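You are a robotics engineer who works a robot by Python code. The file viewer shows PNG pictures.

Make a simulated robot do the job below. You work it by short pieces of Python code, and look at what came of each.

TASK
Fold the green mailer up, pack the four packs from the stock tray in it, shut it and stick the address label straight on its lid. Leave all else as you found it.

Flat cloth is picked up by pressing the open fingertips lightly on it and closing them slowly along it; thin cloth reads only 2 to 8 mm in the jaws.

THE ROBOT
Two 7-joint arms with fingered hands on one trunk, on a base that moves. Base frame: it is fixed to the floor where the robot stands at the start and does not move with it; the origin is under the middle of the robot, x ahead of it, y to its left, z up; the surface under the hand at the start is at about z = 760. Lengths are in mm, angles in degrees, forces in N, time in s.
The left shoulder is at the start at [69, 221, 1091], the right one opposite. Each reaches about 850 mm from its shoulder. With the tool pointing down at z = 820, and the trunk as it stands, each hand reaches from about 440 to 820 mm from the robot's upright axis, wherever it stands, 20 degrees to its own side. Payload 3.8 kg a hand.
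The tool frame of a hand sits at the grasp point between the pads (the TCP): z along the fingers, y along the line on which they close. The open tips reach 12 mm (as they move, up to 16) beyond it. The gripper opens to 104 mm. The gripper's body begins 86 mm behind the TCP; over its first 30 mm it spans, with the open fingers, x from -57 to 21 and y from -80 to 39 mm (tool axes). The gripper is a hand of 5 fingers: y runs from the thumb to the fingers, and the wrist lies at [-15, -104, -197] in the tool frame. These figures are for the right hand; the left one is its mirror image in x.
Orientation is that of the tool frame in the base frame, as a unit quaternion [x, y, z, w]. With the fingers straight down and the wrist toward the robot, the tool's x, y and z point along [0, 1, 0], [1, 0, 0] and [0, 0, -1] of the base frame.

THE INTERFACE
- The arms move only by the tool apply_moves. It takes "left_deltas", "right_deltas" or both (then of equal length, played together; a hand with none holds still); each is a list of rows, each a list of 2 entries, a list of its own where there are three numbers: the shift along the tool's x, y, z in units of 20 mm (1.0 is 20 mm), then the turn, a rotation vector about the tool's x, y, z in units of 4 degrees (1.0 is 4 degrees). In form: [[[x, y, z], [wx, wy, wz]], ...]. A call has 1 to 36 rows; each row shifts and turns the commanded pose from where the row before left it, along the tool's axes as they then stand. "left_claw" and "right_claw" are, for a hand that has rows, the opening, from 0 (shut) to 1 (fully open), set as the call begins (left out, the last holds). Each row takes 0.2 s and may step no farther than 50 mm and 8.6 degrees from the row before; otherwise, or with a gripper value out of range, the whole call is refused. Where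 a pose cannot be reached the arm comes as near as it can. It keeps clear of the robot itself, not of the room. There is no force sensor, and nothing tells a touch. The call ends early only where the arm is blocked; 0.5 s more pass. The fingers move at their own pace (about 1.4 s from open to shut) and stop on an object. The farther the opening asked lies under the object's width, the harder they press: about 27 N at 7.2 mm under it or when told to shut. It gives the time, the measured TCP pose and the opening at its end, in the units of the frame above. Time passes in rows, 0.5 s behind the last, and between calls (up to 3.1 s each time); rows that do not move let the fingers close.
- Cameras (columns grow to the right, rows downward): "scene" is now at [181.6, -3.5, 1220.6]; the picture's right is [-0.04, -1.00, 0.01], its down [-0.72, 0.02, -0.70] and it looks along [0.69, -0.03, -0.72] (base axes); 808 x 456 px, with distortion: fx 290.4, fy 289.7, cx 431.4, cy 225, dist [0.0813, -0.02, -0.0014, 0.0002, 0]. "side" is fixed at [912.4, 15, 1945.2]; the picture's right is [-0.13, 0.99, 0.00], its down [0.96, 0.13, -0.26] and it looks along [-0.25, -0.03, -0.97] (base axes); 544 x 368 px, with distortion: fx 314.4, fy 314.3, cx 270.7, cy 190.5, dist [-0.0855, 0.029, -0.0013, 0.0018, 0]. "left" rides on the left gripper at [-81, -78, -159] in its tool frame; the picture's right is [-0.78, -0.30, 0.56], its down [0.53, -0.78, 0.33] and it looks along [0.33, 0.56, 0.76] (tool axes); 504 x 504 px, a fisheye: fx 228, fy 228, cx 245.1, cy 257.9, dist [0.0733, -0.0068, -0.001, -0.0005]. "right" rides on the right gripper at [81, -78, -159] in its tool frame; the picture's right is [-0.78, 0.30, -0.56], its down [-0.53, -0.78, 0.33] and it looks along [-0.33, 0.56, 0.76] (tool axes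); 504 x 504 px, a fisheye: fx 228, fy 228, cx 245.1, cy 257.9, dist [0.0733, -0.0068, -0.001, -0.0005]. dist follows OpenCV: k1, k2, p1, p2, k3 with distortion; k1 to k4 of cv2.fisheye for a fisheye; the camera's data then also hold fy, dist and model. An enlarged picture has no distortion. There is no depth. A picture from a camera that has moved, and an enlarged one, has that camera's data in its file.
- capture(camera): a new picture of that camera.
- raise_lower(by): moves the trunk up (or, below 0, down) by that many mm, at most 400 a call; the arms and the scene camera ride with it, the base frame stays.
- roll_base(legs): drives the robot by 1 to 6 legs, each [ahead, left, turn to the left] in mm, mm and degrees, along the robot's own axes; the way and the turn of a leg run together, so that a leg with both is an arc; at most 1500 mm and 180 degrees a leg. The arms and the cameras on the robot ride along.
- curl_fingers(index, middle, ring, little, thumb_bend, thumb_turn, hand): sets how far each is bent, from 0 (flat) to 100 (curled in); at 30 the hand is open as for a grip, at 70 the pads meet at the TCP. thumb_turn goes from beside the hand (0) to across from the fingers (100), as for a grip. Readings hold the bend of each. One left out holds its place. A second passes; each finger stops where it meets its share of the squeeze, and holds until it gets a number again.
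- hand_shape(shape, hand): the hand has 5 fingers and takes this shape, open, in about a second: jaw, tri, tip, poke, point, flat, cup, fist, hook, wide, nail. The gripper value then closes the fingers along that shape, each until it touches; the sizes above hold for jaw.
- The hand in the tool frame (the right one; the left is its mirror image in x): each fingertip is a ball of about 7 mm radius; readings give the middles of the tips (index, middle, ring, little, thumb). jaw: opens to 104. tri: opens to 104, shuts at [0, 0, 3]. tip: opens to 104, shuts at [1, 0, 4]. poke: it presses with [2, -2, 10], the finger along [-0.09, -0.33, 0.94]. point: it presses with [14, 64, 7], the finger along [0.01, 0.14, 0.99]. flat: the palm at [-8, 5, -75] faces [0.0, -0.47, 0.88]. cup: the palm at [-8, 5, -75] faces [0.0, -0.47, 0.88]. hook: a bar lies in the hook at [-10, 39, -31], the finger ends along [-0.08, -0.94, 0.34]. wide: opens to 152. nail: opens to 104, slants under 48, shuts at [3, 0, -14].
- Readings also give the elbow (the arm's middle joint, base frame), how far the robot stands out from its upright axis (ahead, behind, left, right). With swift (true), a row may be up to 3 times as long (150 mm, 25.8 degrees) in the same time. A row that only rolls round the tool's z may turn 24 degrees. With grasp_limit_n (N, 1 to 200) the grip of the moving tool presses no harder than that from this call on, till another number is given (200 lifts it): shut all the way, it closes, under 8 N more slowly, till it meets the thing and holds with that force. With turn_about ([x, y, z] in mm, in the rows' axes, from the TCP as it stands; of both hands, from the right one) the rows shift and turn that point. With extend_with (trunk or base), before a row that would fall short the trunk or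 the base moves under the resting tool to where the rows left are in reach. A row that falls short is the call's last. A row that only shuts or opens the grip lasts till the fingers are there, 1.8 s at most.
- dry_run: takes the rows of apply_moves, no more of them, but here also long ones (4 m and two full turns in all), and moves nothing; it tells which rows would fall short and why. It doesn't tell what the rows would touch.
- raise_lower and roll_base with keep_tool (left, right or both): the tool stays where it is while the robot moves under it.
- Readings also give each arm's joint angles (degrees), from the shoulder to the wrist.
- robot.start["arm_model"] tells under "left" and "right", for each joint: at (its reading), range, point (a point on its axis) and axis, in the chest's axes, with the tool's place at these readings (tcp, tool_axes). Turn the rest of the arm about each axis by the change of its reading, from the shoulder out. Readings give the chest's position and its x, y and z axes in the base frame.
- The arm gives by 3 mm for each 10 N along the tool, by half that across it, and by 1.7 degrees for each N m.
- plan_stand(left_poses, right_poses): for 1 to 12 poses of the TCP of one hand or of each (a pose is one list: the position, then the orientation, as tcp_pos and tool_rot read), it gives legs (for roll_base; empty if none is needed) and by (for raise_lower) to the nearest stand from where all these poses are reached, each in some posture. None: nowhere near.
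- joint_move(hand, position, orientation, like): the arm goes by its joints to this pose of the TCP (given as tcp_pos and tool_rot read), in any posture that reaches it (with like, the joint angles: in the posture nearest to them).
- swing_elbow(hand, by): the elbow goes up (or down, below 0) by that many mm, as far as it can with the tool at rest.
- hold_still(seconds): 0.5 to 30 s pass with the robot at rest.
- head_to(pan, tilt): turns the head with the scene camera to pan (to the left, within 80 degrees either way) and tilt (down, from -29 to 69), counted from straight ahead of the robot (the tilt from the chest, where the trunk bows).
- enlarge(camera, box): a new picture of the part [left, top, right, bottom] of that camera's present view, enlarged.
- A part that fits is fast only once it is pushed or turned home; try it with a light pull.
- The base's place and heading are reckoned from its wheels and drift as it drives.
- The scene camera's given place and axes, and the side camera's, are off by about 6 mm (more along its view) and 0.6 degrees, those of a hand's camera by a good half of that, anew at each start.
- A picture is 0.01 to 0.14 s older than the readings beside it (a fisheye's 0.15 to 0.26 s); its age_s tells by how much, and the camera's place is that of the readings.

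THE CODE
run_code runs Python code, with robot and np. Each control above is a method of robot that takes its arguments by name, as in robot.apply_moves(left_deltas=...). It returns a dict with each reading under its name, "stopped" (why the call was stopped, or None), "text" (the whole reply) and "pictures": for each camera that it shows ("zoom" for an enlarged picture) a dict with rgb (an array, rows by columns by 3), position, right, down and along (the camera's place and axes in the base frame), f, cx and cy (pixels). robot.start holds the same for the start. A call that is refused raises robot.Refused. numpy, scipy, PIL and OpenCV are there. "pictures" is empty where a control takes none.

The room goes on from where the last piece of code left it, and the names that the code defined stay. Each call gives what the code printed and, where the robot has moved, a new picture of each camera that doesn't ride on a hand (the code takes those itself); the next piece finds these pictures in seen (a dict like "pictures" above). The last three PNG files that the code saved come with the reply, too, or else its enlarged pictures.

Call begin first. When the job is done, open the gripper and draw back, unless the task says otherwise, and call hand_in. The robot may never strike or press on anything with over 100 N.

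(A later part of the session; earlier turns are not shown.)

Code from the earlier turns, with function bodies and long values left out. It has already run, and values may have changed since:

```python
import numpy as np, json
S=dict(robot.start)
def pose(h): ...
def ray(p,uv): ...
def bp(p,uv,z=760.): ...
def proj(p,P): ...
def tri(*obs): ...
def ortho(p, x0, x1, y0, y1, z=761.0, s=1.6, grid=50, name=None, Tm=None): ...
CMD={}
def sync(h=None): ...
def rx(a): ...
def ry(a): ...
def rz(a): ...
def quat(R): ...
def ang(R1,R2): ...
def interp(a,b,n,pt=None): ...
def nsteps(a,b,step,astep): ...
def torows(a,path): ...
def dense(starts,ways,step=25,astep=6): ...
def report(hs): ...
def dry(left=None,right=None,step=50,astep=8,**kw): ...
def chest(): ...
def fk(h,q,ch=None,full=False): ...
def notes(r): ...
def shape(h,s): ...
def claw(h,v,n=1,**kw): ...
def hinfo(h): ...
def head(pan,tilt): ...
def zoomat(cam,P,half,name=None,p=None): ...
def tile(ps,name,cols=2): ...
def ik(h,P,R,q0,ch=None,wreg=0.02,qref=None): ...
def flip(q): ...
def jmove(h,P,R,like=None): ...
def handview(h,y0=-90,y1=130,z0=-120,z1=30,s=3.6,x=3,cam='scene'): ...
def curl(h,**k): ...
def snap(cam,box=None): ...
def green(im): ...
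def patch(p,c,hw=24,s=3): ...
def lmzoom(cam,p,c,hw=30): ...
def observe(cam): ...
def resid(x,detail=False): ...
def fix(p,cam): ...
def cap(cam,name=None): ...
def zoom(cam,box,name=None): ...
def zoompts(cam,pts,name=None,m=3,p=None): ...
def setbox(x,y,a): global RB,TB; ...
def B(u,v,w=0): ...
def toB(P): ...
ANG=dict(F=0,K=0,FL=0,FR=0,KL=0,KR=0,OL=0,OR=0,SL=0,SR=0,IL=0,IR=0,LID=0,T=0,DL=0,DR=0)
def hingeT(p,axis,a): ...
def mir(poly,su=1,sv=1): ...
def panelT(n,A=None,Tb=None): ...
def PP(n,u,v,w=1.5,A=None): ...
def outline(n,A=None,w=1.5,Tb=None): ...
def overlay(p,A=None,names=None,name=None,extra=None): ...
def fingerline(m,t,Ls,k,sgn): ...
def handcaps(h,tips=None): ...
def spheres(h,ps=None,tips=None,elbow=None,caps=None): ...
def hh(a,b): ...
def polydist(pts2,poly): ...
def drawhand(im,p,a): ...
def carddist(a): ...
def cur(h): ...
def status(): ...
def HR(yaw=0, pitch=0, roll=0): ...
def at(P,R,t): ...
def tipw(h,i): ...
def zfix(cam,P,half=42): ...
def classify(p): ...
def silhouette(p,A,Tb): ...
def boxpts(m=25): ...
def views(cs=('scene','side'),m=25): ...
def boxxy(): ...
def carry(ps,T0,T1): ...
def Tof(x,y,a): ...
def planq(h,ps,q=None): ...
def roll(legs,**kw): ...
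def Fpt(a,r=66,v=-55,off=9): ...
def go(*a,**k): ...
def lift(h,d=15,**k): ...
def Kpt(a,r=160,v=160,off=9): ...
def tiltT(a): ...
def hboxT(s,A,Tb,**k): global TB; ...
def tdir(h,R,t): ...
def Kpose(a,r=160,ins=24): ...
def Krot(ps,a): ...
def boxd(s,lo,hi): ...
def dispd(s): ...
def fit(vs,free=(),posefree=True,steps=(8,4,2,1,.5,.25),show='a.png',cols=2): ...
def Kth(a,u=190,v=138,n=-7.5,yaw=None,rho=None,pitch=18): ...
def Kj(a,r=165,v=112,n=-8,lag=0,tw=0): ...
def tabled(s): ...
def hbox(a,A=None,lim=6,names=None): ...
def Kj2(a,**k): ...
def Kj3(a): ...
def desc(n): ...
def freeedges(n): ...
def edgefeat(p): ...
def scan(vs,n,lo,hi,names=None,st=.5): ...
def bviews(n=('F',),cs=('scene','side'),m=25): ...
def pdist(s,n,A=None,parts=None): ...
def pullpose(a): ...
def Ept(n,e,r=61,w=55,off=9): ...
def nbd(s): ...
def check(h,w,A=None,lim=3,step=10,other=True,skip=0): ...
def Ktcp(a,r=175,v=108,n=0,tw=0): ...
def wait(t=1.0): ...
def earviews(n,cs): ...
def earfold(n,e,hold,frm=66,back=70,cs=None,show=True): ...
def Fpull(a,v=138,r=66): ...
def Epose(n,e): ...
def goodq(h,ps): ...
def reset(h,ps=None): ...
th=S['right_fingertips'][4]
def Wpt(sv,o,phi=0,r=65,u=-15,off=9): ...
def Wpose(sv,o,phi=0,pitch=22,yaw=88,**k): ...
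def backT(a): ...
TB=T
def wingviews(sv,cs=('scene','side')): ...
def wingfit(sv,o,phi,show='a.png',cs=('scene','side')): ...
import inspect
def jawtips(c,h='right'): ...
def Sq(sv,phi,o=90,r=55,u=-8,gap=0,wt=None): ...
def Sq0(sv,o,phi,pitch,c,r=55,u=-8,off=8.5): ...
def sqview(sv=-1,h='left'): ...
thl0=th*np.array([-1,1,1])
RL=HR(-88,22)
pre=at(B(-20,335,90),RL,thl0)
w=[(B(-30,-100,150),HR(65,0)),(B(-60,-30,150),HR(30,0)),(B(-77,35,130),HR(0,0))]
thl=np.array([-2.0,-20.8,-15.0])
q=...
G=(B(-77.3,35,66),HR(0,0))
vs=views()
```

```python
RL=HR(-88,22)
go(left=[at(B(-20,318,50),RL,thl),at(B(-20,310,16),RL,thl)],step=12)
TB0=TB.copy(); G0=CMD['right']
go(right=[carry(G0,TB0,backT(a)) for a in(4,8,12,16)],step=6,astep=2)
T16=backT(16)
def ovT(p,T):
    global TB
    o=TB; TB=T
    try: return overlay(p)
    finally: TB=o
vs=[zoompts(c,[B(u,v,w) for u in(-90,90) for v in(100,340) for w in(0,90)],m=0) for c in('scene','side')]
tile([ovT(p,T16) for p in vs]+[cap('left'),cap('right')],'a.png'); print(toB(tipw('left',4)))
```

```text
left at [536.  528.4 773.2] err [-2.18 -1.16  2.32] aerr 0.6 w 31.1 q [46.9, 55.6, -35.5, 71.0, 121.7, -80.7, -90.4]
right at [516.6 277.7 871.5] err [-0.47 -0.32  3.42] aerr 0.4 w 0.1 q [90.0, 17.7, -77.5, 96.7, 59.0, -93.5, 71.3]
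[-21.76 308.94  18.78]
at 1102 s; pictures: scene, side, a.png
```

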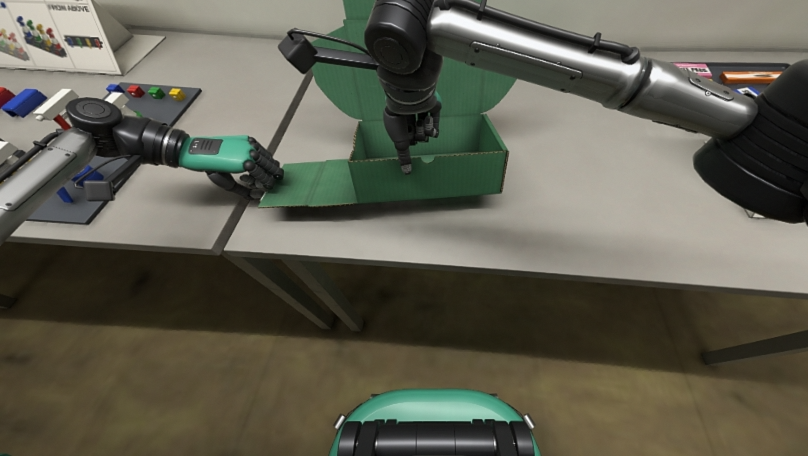

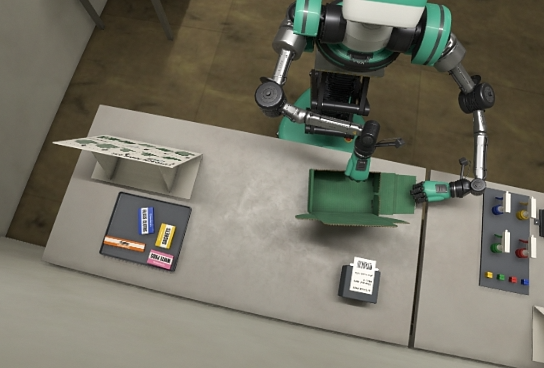

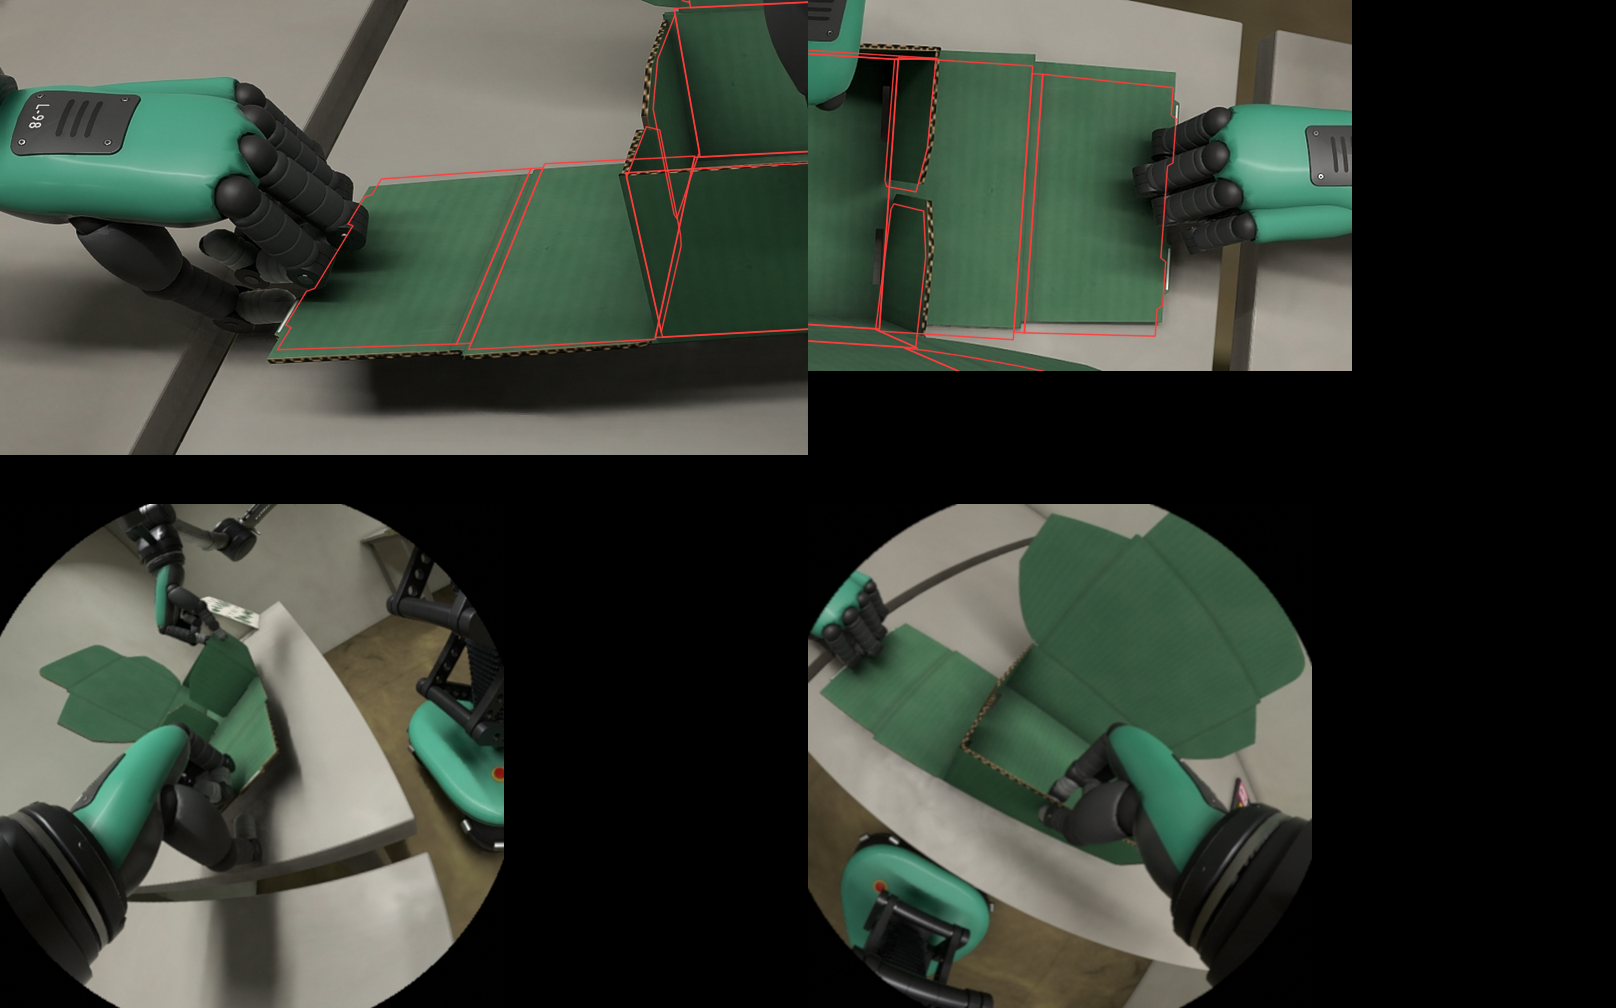

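```python
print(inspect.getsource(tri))
a=tri([(vs[0],268,358),(vs[1],367,72)]) if False else None
def tri2(p,uv,q,uv2):
    d1=ray(p,*uv); d2=ray(q,*uv2)
    if isinstance(d1,tuple): d1=d1[1]; d2=d2[1]
    A_=np.stack([d1,-d2],1); t=np.linalg.lstsq(A_,q['position']-p['position'],rcond=None)[0]
    X=p['position']+t[0]*d1; Y=q['position']+t[1]*d2
    return (X+Y)/2,np.linalg.norm(X-Y)
for a,b in[((268,358),(367,72)),((369,187),(354,322))]:
    X,e=tri2(vs[0],a,vs[1],b); print(toB(X).round(1),round(e,1))
```

```text
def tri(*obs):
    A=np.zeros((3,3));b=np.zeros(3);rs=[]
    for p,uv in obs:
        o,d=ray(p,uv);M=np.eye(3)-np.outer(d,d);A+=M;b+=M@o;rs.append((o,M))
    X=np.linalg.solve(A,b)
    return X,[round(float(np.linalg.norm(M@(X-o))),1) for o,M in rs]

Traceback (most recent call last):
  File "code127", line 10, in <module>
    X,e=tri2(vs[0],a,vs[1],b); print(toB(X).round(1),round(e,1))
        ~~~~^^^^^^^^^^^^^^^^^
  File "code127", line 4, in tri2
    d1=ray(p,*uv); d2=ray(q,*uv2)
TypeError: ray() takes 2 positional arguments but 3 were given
at 1102 s; pictures: none, as the robot has not moved
```

```python
for a,b in[((268,358),(367,72)),((369,187),(354,322))]:
    X,e=tri((vs[0],a),(vs[1],b)); print(toB(X).round(1),e)
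```

```text
[-74.3 286.7  48. ] [0.1, 0.1]
[ 66.  290.6   5.6] [0.1, 0.1]
at 1102 s; pictures: none, as the robot has not moved
```

```python
go(left=[at(B(-21,310,14),RL,thl),at(B(-21,275,14),RL,thl)],step=5)
go(right=[carry(G0,TB0,backT(a)) for a in(12,8,4,0)],step=5,astep=2)
P,R=CMD['right']; go(right=(P+[0,0,-1.5],R))
ANG['OL']=8
vs=views(); fit(vs,['OL'],steps=(2,1,.5,.25),show=None)
tile([overlay(p) for p in vs]+[cap('left'),cap('right')],'a.png'); print(toB(tipw('left',4)))
```

```text
left at [538.2 493.6 770.6] err [-1.16 -0.97  1.72] aerr 0.6 w 31.1 q [46.8, 55.1, -37.6, 75.9, 121.2, -76.2, -87.1]
right at [492.5 278.  828.6] err [-0.01  1.51  1.6 ] aerr 0.3 w 0.1 q [87.0, 22.4, -87.1, 112.8, 38.9, -90.3, 85.7]
right at [492.7 278.  828.3] err [0.19 1.51 2.8 ] aerr 0.3 w 0.1 q [86.9, 22.4, -87.1, 112.7, 38.9, -90.3, 85.7]
fit {'x': 573.0, 'y': 249.0, 'a': 5.0, 'OL': 8.8} 5251
[-16.69 272.58  17.47]
at 1107 s; pictures: scene, side, a.png
```

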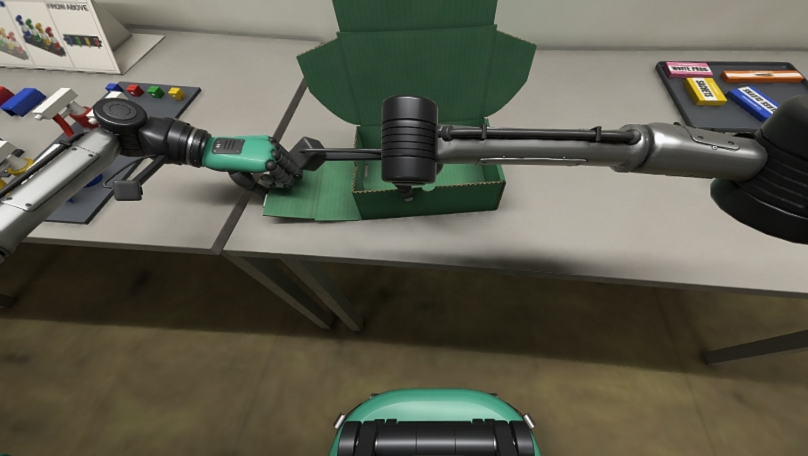

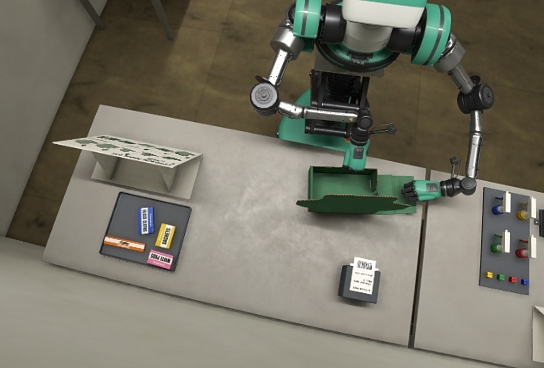

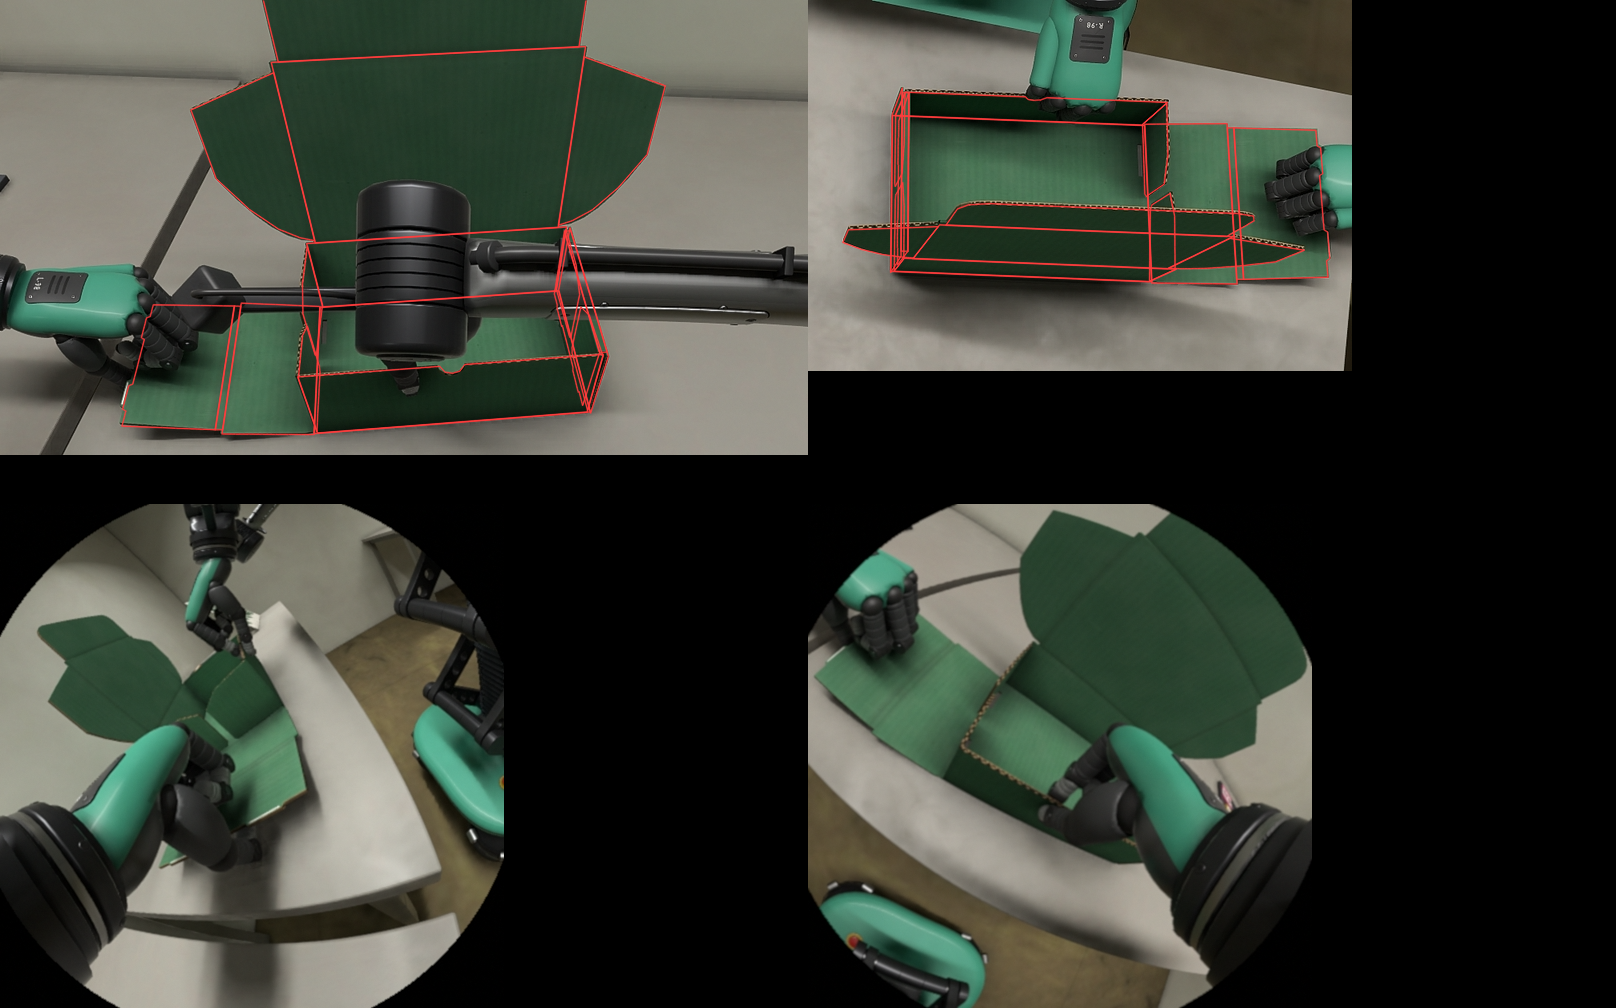

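```python
claw('right',.35,n=4,grasp_limit_n=200); wait(.5)
sync('right'); P,R=CMD['right']
go(right=(P+[0,0,60],R),step=12)
RHR=HR(25,0.8)
w=[(B(-20,-38,135),RHR)]
check('right',w); go(right=w,step=20)
shape('right','jaw'); claw('right',.88,n=3); wait(2); hinfo('right')
vs=views(); fit(vs,['OL'],steps=(2,1,.5,.25),show='a.png')
RHR=HR(25,0.8)
check('right',[(B(-6,-38,110),RHR),(B(-6,-38,14),RHR)],lim=5)
```

```text
right at [492.8 277.4 886.7] err [ 0.  -0.7  0. ] aerr 0.0 w 34.8 q [91.7, 21.8, -81.7, 113.8, 45.7, -95.1, 83.4]
check right hands 203.7 room 242.7 ikerr 0.0
right at [557.2 208.1 897.5] err [ 0.81 -1.3   1.5 ] aerr 0.1 w 34.8 q [91.6, 39.6, -77.7, 109.5, 60.0, -68.5, 41.5]
right jaw w 88.1 bend [35.0, 35.0, 35.0, 37.0, 37.0, 98.0] tips [[5.7, 52.9, 4.6], [-10.2, 53.0, 3.8], [-26.8, 52.6, -0.1], [-43.3, 49.7, -15.7], [0.5, -54.1, 1.6]]
fit {'x': 573.2, 'y': 248.0, 'a': 4.9, 'OL': 9.2} 5768
   12 / 13 B:idx2 -0, B:th2 1, B:mid2 1, table:idx2 4
check right hands 233.1 room 191.1 ikerr 0.0
at 1116 s; pictures: scene, side, a.png
```

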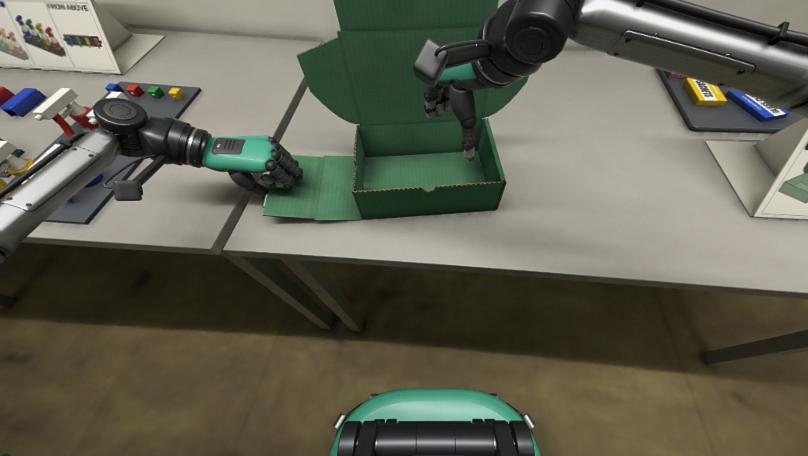

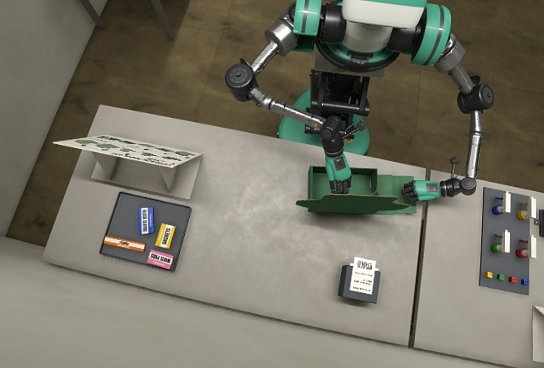

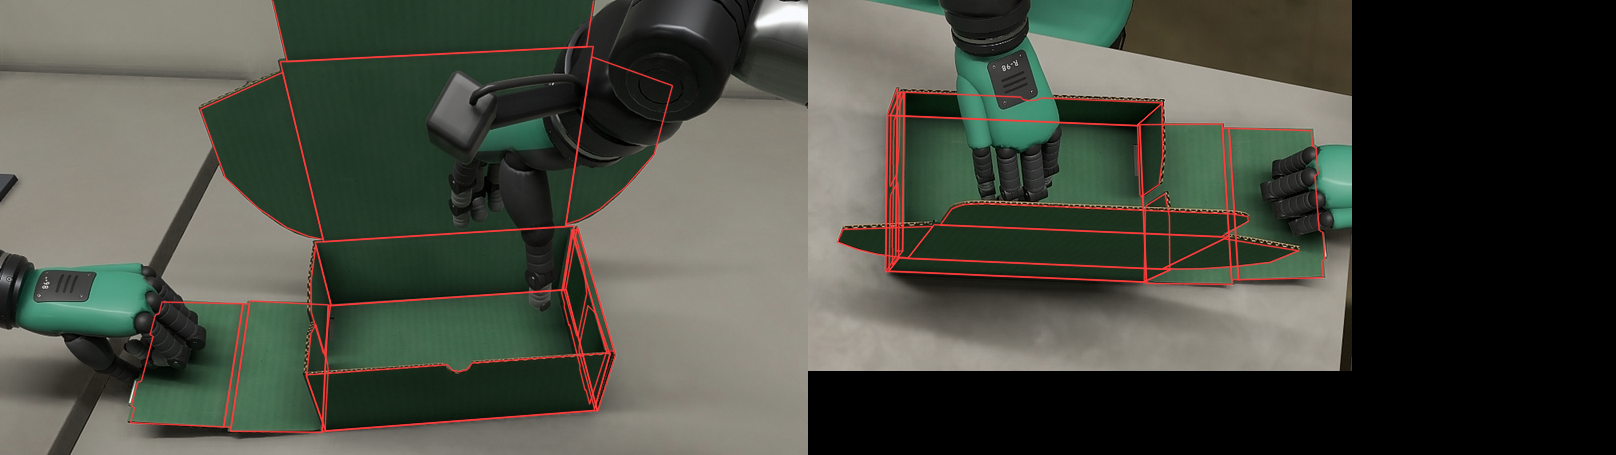

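```python
sync('right')
go(right=[(B(-6,-38,110),RHR),(B(-6,-38,22),RHR)],step=12)
go(right=(B(-6,-38,4.5),RHR),step=4)
sync('left'); print(toB(tipw('left',4)), toB(Wpt(1,9,0,r=61)[0]))
w=[Wpose(1,o,phi,r=61)[0] for o,phi in[(8,6),(14,13),(22,17),(32,18)]]
check('left',w,skip=999)
go(left=w,step=7)
vs=wingfit(1,33,14,show=None); fit(views(),[],steps=(1,.5,.25),show=None); tile([overlay(p) for p in vs],'a.png')
```

```text
right at [570.  209.3 781.6] err [-0.5  -0.33 -1.4 ] aerr 0.1 w 88.1 q [81.0, 37.5, -84.0, 102.8, 47.6, -57.1, 42.9]
right at [571.2 211.  772.8] err [0.7  1.37 7.3 ] aerr 0.6 w 90.5 q [79.8, 37.2, -84.1, 101.9, 46.3, -55.7, 42.8]
[-16.15 273.55  16.07] [-15.   271.31  15.4 ]
check left hands 201.3 room 50.2 ikerr 0.0
left at [543.1 463.7 843.1] err [ 0.51 -1.01  0.11] aerr 0.1 w 31.4 q [52.1, 57.4, -37.7, 84.8, 121.0, -74.2, -74.5]
fit {'x': 573.2, 'y': 248.0, 'a': 4.9, 'OL': 33.8, 'IL': 7.5} 8936
o 33.75 phi 14.5
fit {'x': 573.2, 'y': 248.5, 'a': 5.1} 5469
at 1124 s; pictures: scene, side, a.png
```

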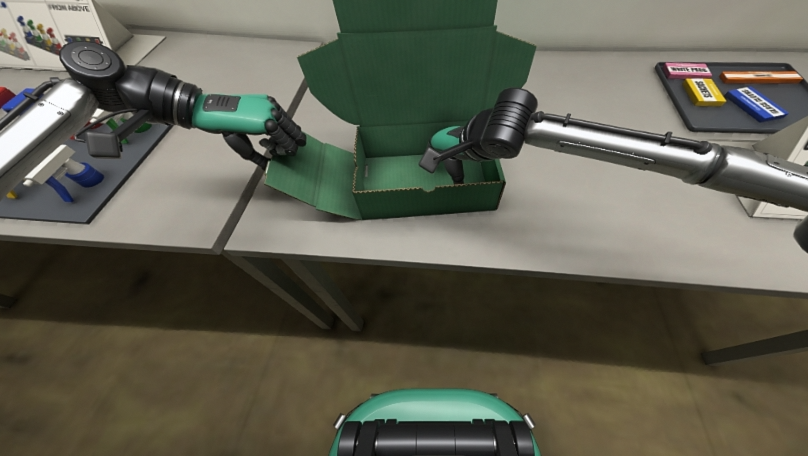

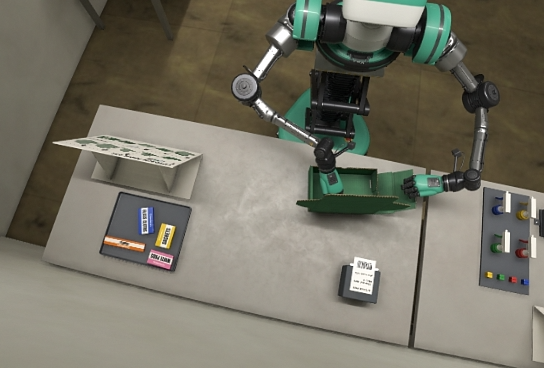

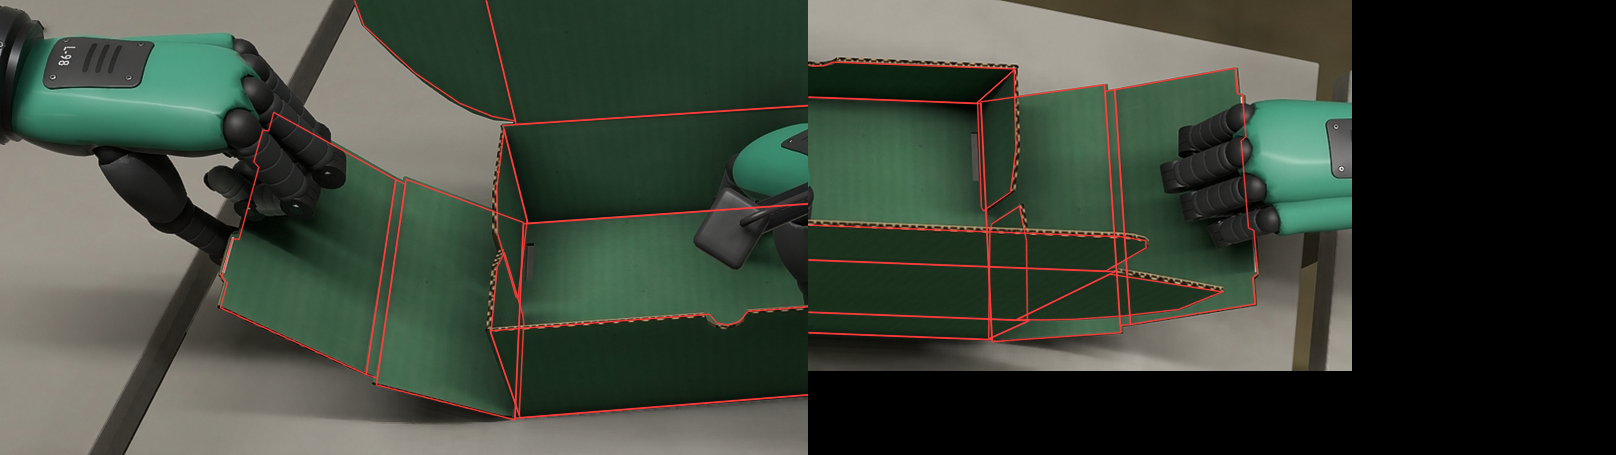

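```python
w=[Wpose(1,o,phi,r=58)[0] for o,phi in[(40,18),(50,18),(60,18),(70,18),(80,18)]]
check('left',w,skip=999)
go(left=w,step=8)
vs=wingfit(1,81,17); status()
```

```text
check left hands 111.6 room 101.4 ikerr 0.0
left at [551.7 363.2 897.8] err [ 0.87  0.49 -0.78] aerr 0.2 w 31.6 q [60.1, 49.7, -40.8, 93.5, 112.0, -69.0, -56.5]
fit {'x': 573.2, 'y': 248.5, 'a': 5.1, 'OL': 81.5, 'IL': 7.0} 5222
o 81.5 phi 15.5
hands (112.8, 'idx0', 'cam') card (261.3, 'fore') L IL:mid1 -1, IL:mid2 -0, IL:th2 1 R B:th2 -3, B:idx2 -2, B:mid2 -1, table:th2 1
at 1129 s; pictures: scene, side, a.png
```

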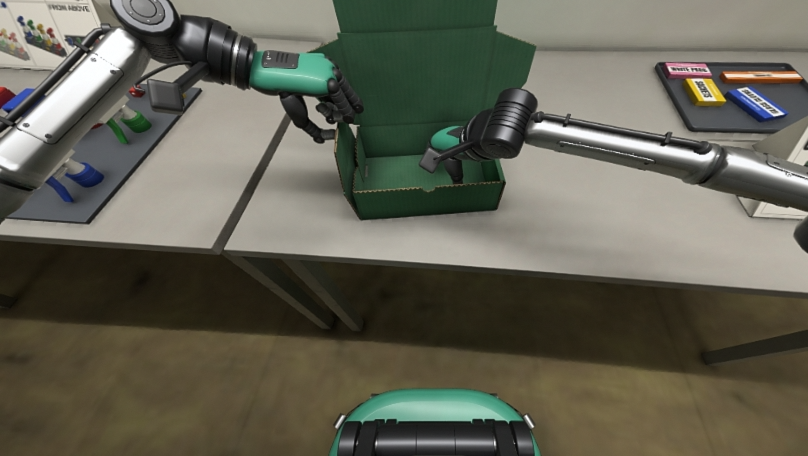

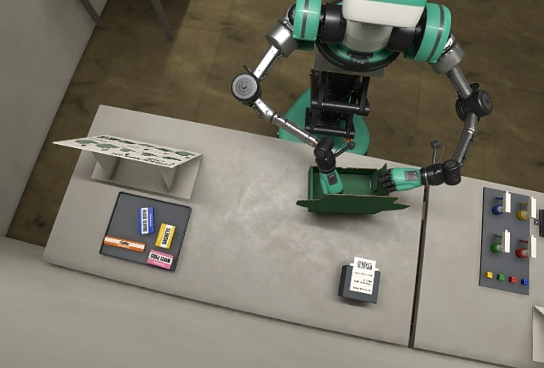

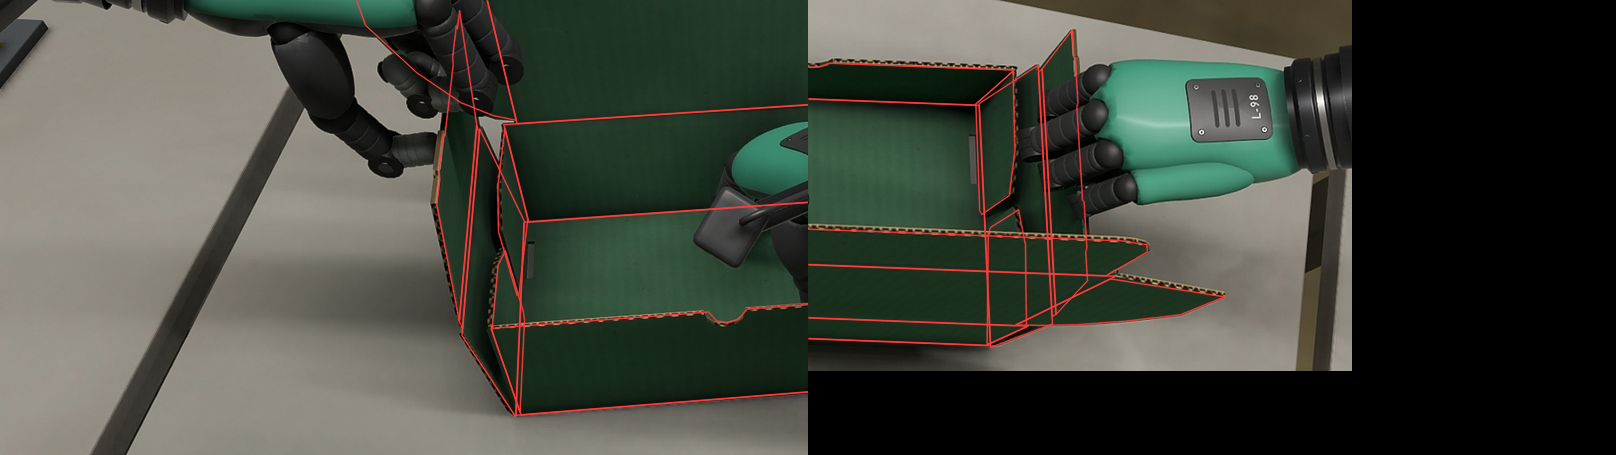

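```python
w=[Wpose(1,o,phi,r=58)[0] for o,phi in[(88,20),(89,35),(89,50),(89,65),(89,80)]]
go(left=w,step=7)
vs=wingfit(1,89,78,show=None); status()
z=zoompts('scene',[B(-90,40,60),B(-60,135,90),B(90,130,90),B(-90,135,0)],m=0)
tile([overlay(vs[0]),vs[1],cap('right'),z],'a.png')
caps=handcaps('left')
for phi,p in[(90,17),(100,11),(108,5)]:
    ps,A=Wpose(1,89.5,phi,r=56,pitch=p); s=spheres('left',ps,caps=caps); print(phi,hbox(s,A,lim=8),hh(s,cur('right')))
```

```text
left at [557.5 291.3 860.2] err [0.21 0.63 0.61] aerr 0.2 w 31.0 q [60.3, 41.1, -47.0, 92.0, 104.6, -62.2, -53.6]
fit {'x': 573.2, 'y': 248.5, 'a': 5.1, 'OL': 88.0, 'IL': 38.0} 3303
o 88.0 phi 77.0
hands (45.8, 'mid0', 'palm') card (260.8, 'fore') L IL:th2 -4, IL:th1 2 R B:th2 -4, B:idx2 -2, B:mid2 -1, table:th2 0
90 IL:th2 0, IL:th1 2 (32.7, 'mid0', 'palm')
100 IL:th2 0, IL:th1 0 (22.5, 'mid0', 'palm')
108 IL:th1 -0, IL:th2 0 (17.9, 'mid0', 'palm')
at 1132 s; pictures: scene, side, a.png
```

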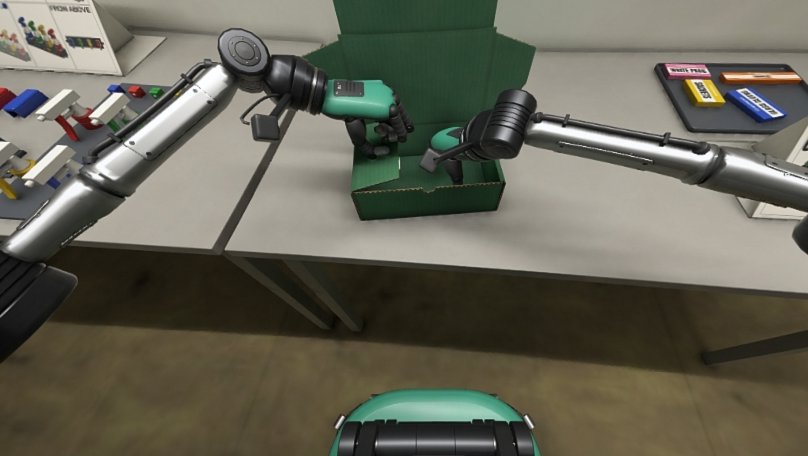

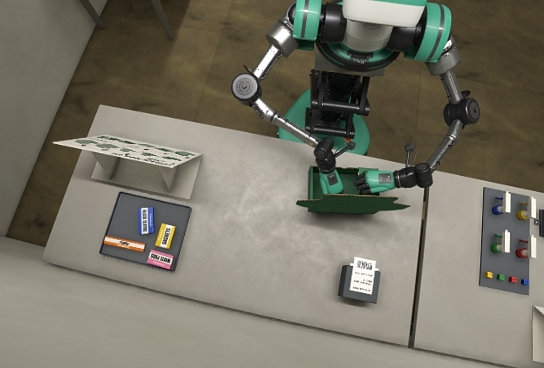

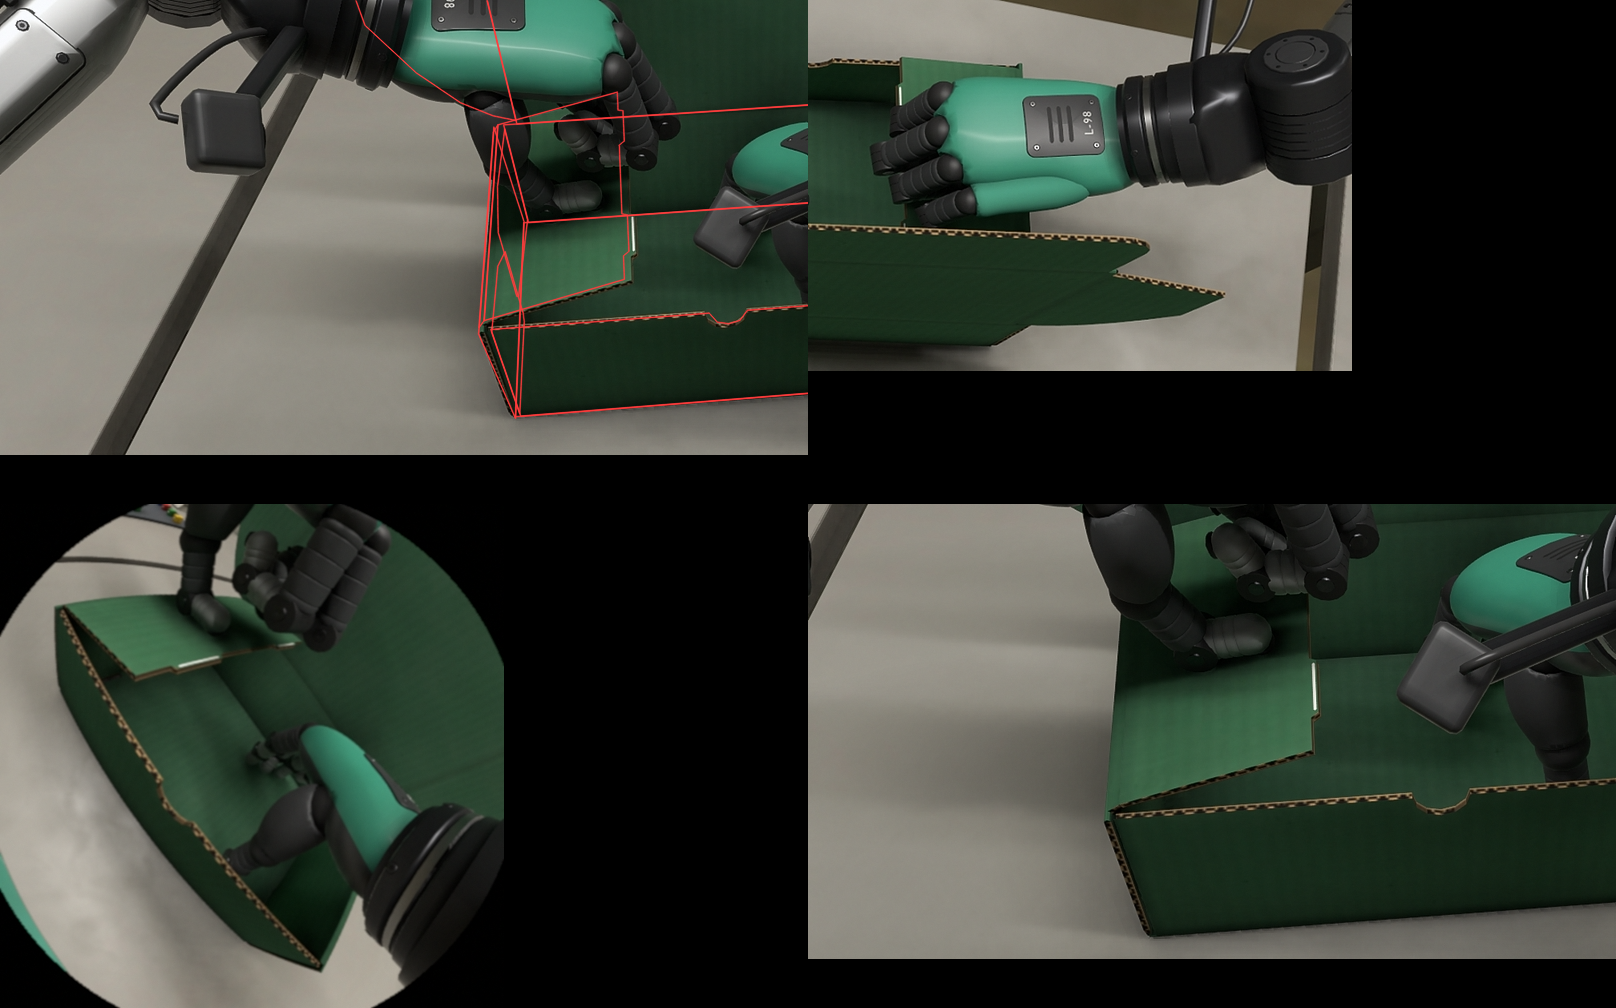

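```python
w=[Wpose(1,89.5,phi,r=56,pitch=p)[0] for phi,p in[(90,17),(100,11),(107,6)]]
go(left=w,step=6,astep=3)
z=zoompts('scene',[B(-90,-40,60),B(-60,135,90),B(90,130,130),B(-90,135,0)],m=0); p1=cap('right')
wait(30);wait(30)
w=[Wpose(1,o,phi,r=54,pitch=p)[0] for o,phi,p in[(87,100,9),(82,92,14),(76,85,20),(70,78,22),(66,68,22),(62,56,22)]]
go(left=w,step=6,astep=3)
P,R=CMD['left']; go(left=(P+RB@np.array([0,12,30]),R),step=8)
vs=wingfit(1,68,77,show=None); tile([z,p1]+[overlay(p) for p in vs],'a.png'); status()
```

```text
left at [558.8 291.  825.8] err [1.59 0.45 1.09] aerr 0.2 w 30.3 q [68.4, 37.8, -57.0, 89.9, 92.3, -67.3, -43.8]
left at [550.2 366.7 883.9] err [-0.19 -0.86  0.1 ] aerr 0.3 w 31.0 q [59.0, 50.6, -41.9, 93.1, 113.0, -67.5, -58.7]
left at [549.3 379.6 913.6] err [-0.02  0.08 -0.2 ] aerr 0.3 w 31.0 q [61.1, 52.0, -40.0, 93.4, 114.5, -70.6, -56.8]
fit {'x': 573.2, 'y': 248.5, 'a': 5.1, 'OL': 66.5, 'IL': 44.0} 5193
o 66.5 phi 82.5
hands (125.8, 'idx0', 'cam') card (261.7, 'fore') L  R B:th2 -3, B:mid2 -1, B:idx2 -0, table:th2 1
at 1200 s; pictures: scene, side, a.png
```

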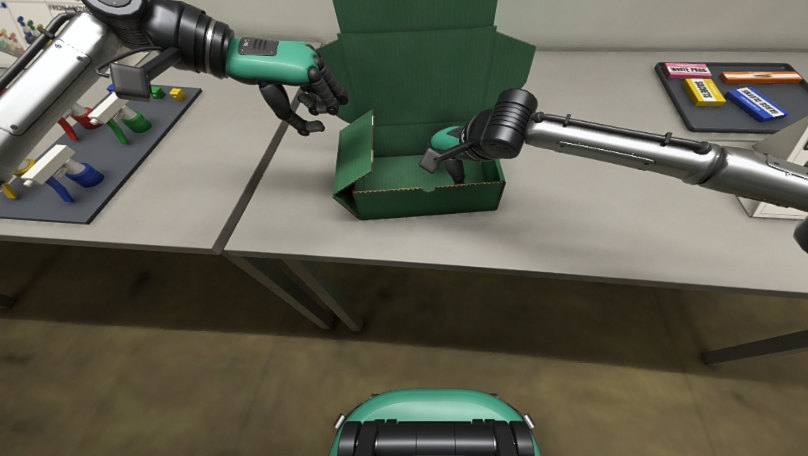

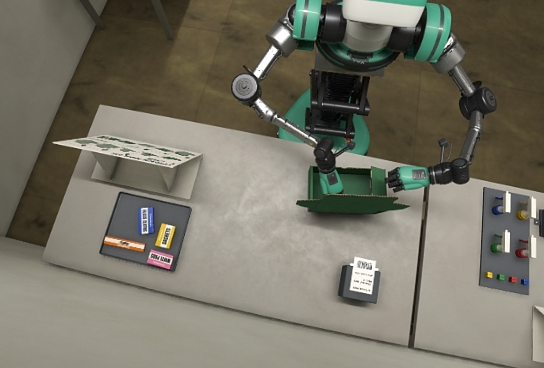

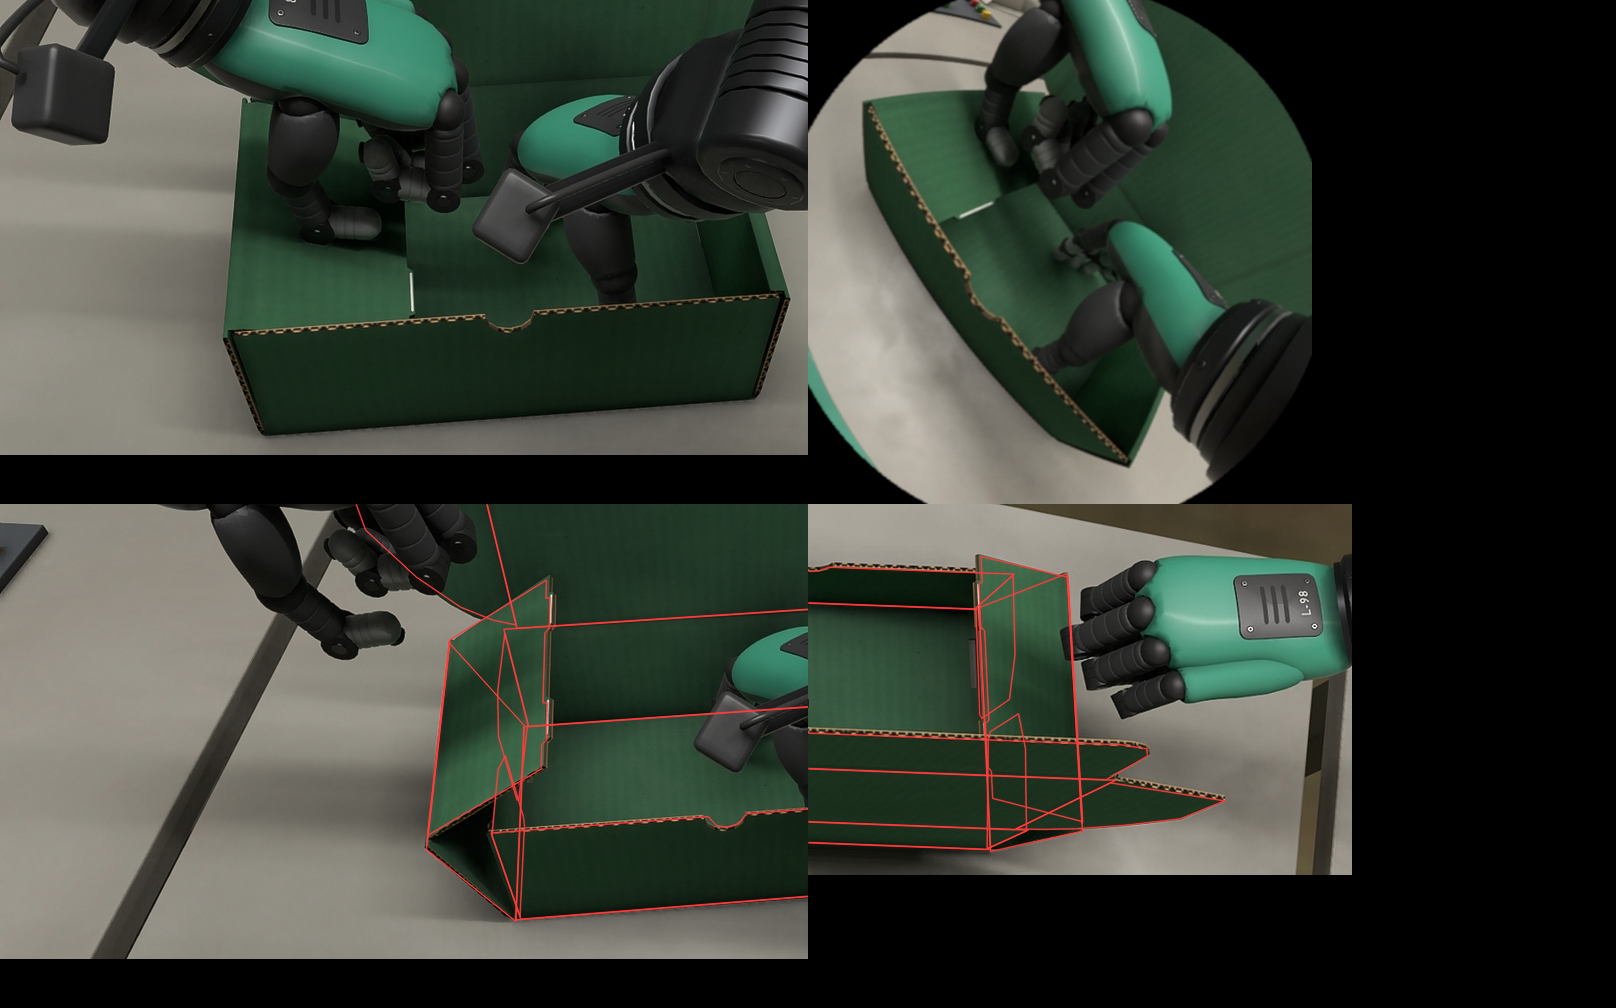

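```python
shape('left','jaw'); wait(1.5); claw('left',.62,n=4,grasp_limit_n=200); wait(1.5); hinfo('left'); sync('left')
p0=Sq0(1,66.5,82.5,35,.62,off=22)[0]
check('left',[p0],skip=0)
go(left=p0,step=10,astep=4)
w=[Sq0(1,o,phi,pitch,.62)[0] for o,phi,pitch in[(66.5,82.5,35),(78,86,33),(89,90,30)]]
go(left=w,step=6,astep=3)
for phi in[102,114,124,133,141]:
    ps,c,A,pitch=Sq(1,phi)
    go(left=ps,step=4,astep=2,lc=c,quiet=True); print(phi,round(c*104),S['left_width'],(pose('left')[0]-ps[0]).round(1))
vs=sqview(1,'right'); hinfo('left')
```

```text
left jaw w 64.2 bend [45.0, 45.0, 45.0, 45.0, 46.0, 100.0] tips [[-6.2, 39.0, 3.7], [11.0, 39.3, 3.9], [28.1, 39.9, -0.3], [42.5, 42.0, -12.1], [-0.1, -40.6, 3.4]]
check left hands 108.4 room 101.4 ikerr 0.0
left at [550.9 401.5 868.3] err [-0.59 -0.11  0.24] aerr 0.3 w 64.2 q [50.0, 50.5, -34.7, 84.2, 127.8, -71.5, -76.8]
left at [556.1 353.7 839. ] err [0.17 1.7  0.5 ] aerr 0.2 w 64.1 q [52.5, 45.5, -40.1, 85.6, 118.7, -66.8, -71.9]
102 61 54.2 [0.6 1.2 1.1]
114 57 57.3 [-0.1  1.   0.3]
124 52 48.5 [-0.   1.   1.4]
133 47 44.1 [0.5 2.3 2.4]
141 42 39.9 [0.5 1.4 2.8]
left jaw w 39.9 bend [55.0, 54.0, 56.0, 58.0, 55.0, 100.0] tips [[-5.6, 27.2, 4.1], [10.7, 28.0, 4.5], [27.0, 25.4, -0.3], [41.6, 25.1, -11.5], [-0.6, -27.2, 3.7]]
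at 1215 s; pictures: scene, side, a.png
```

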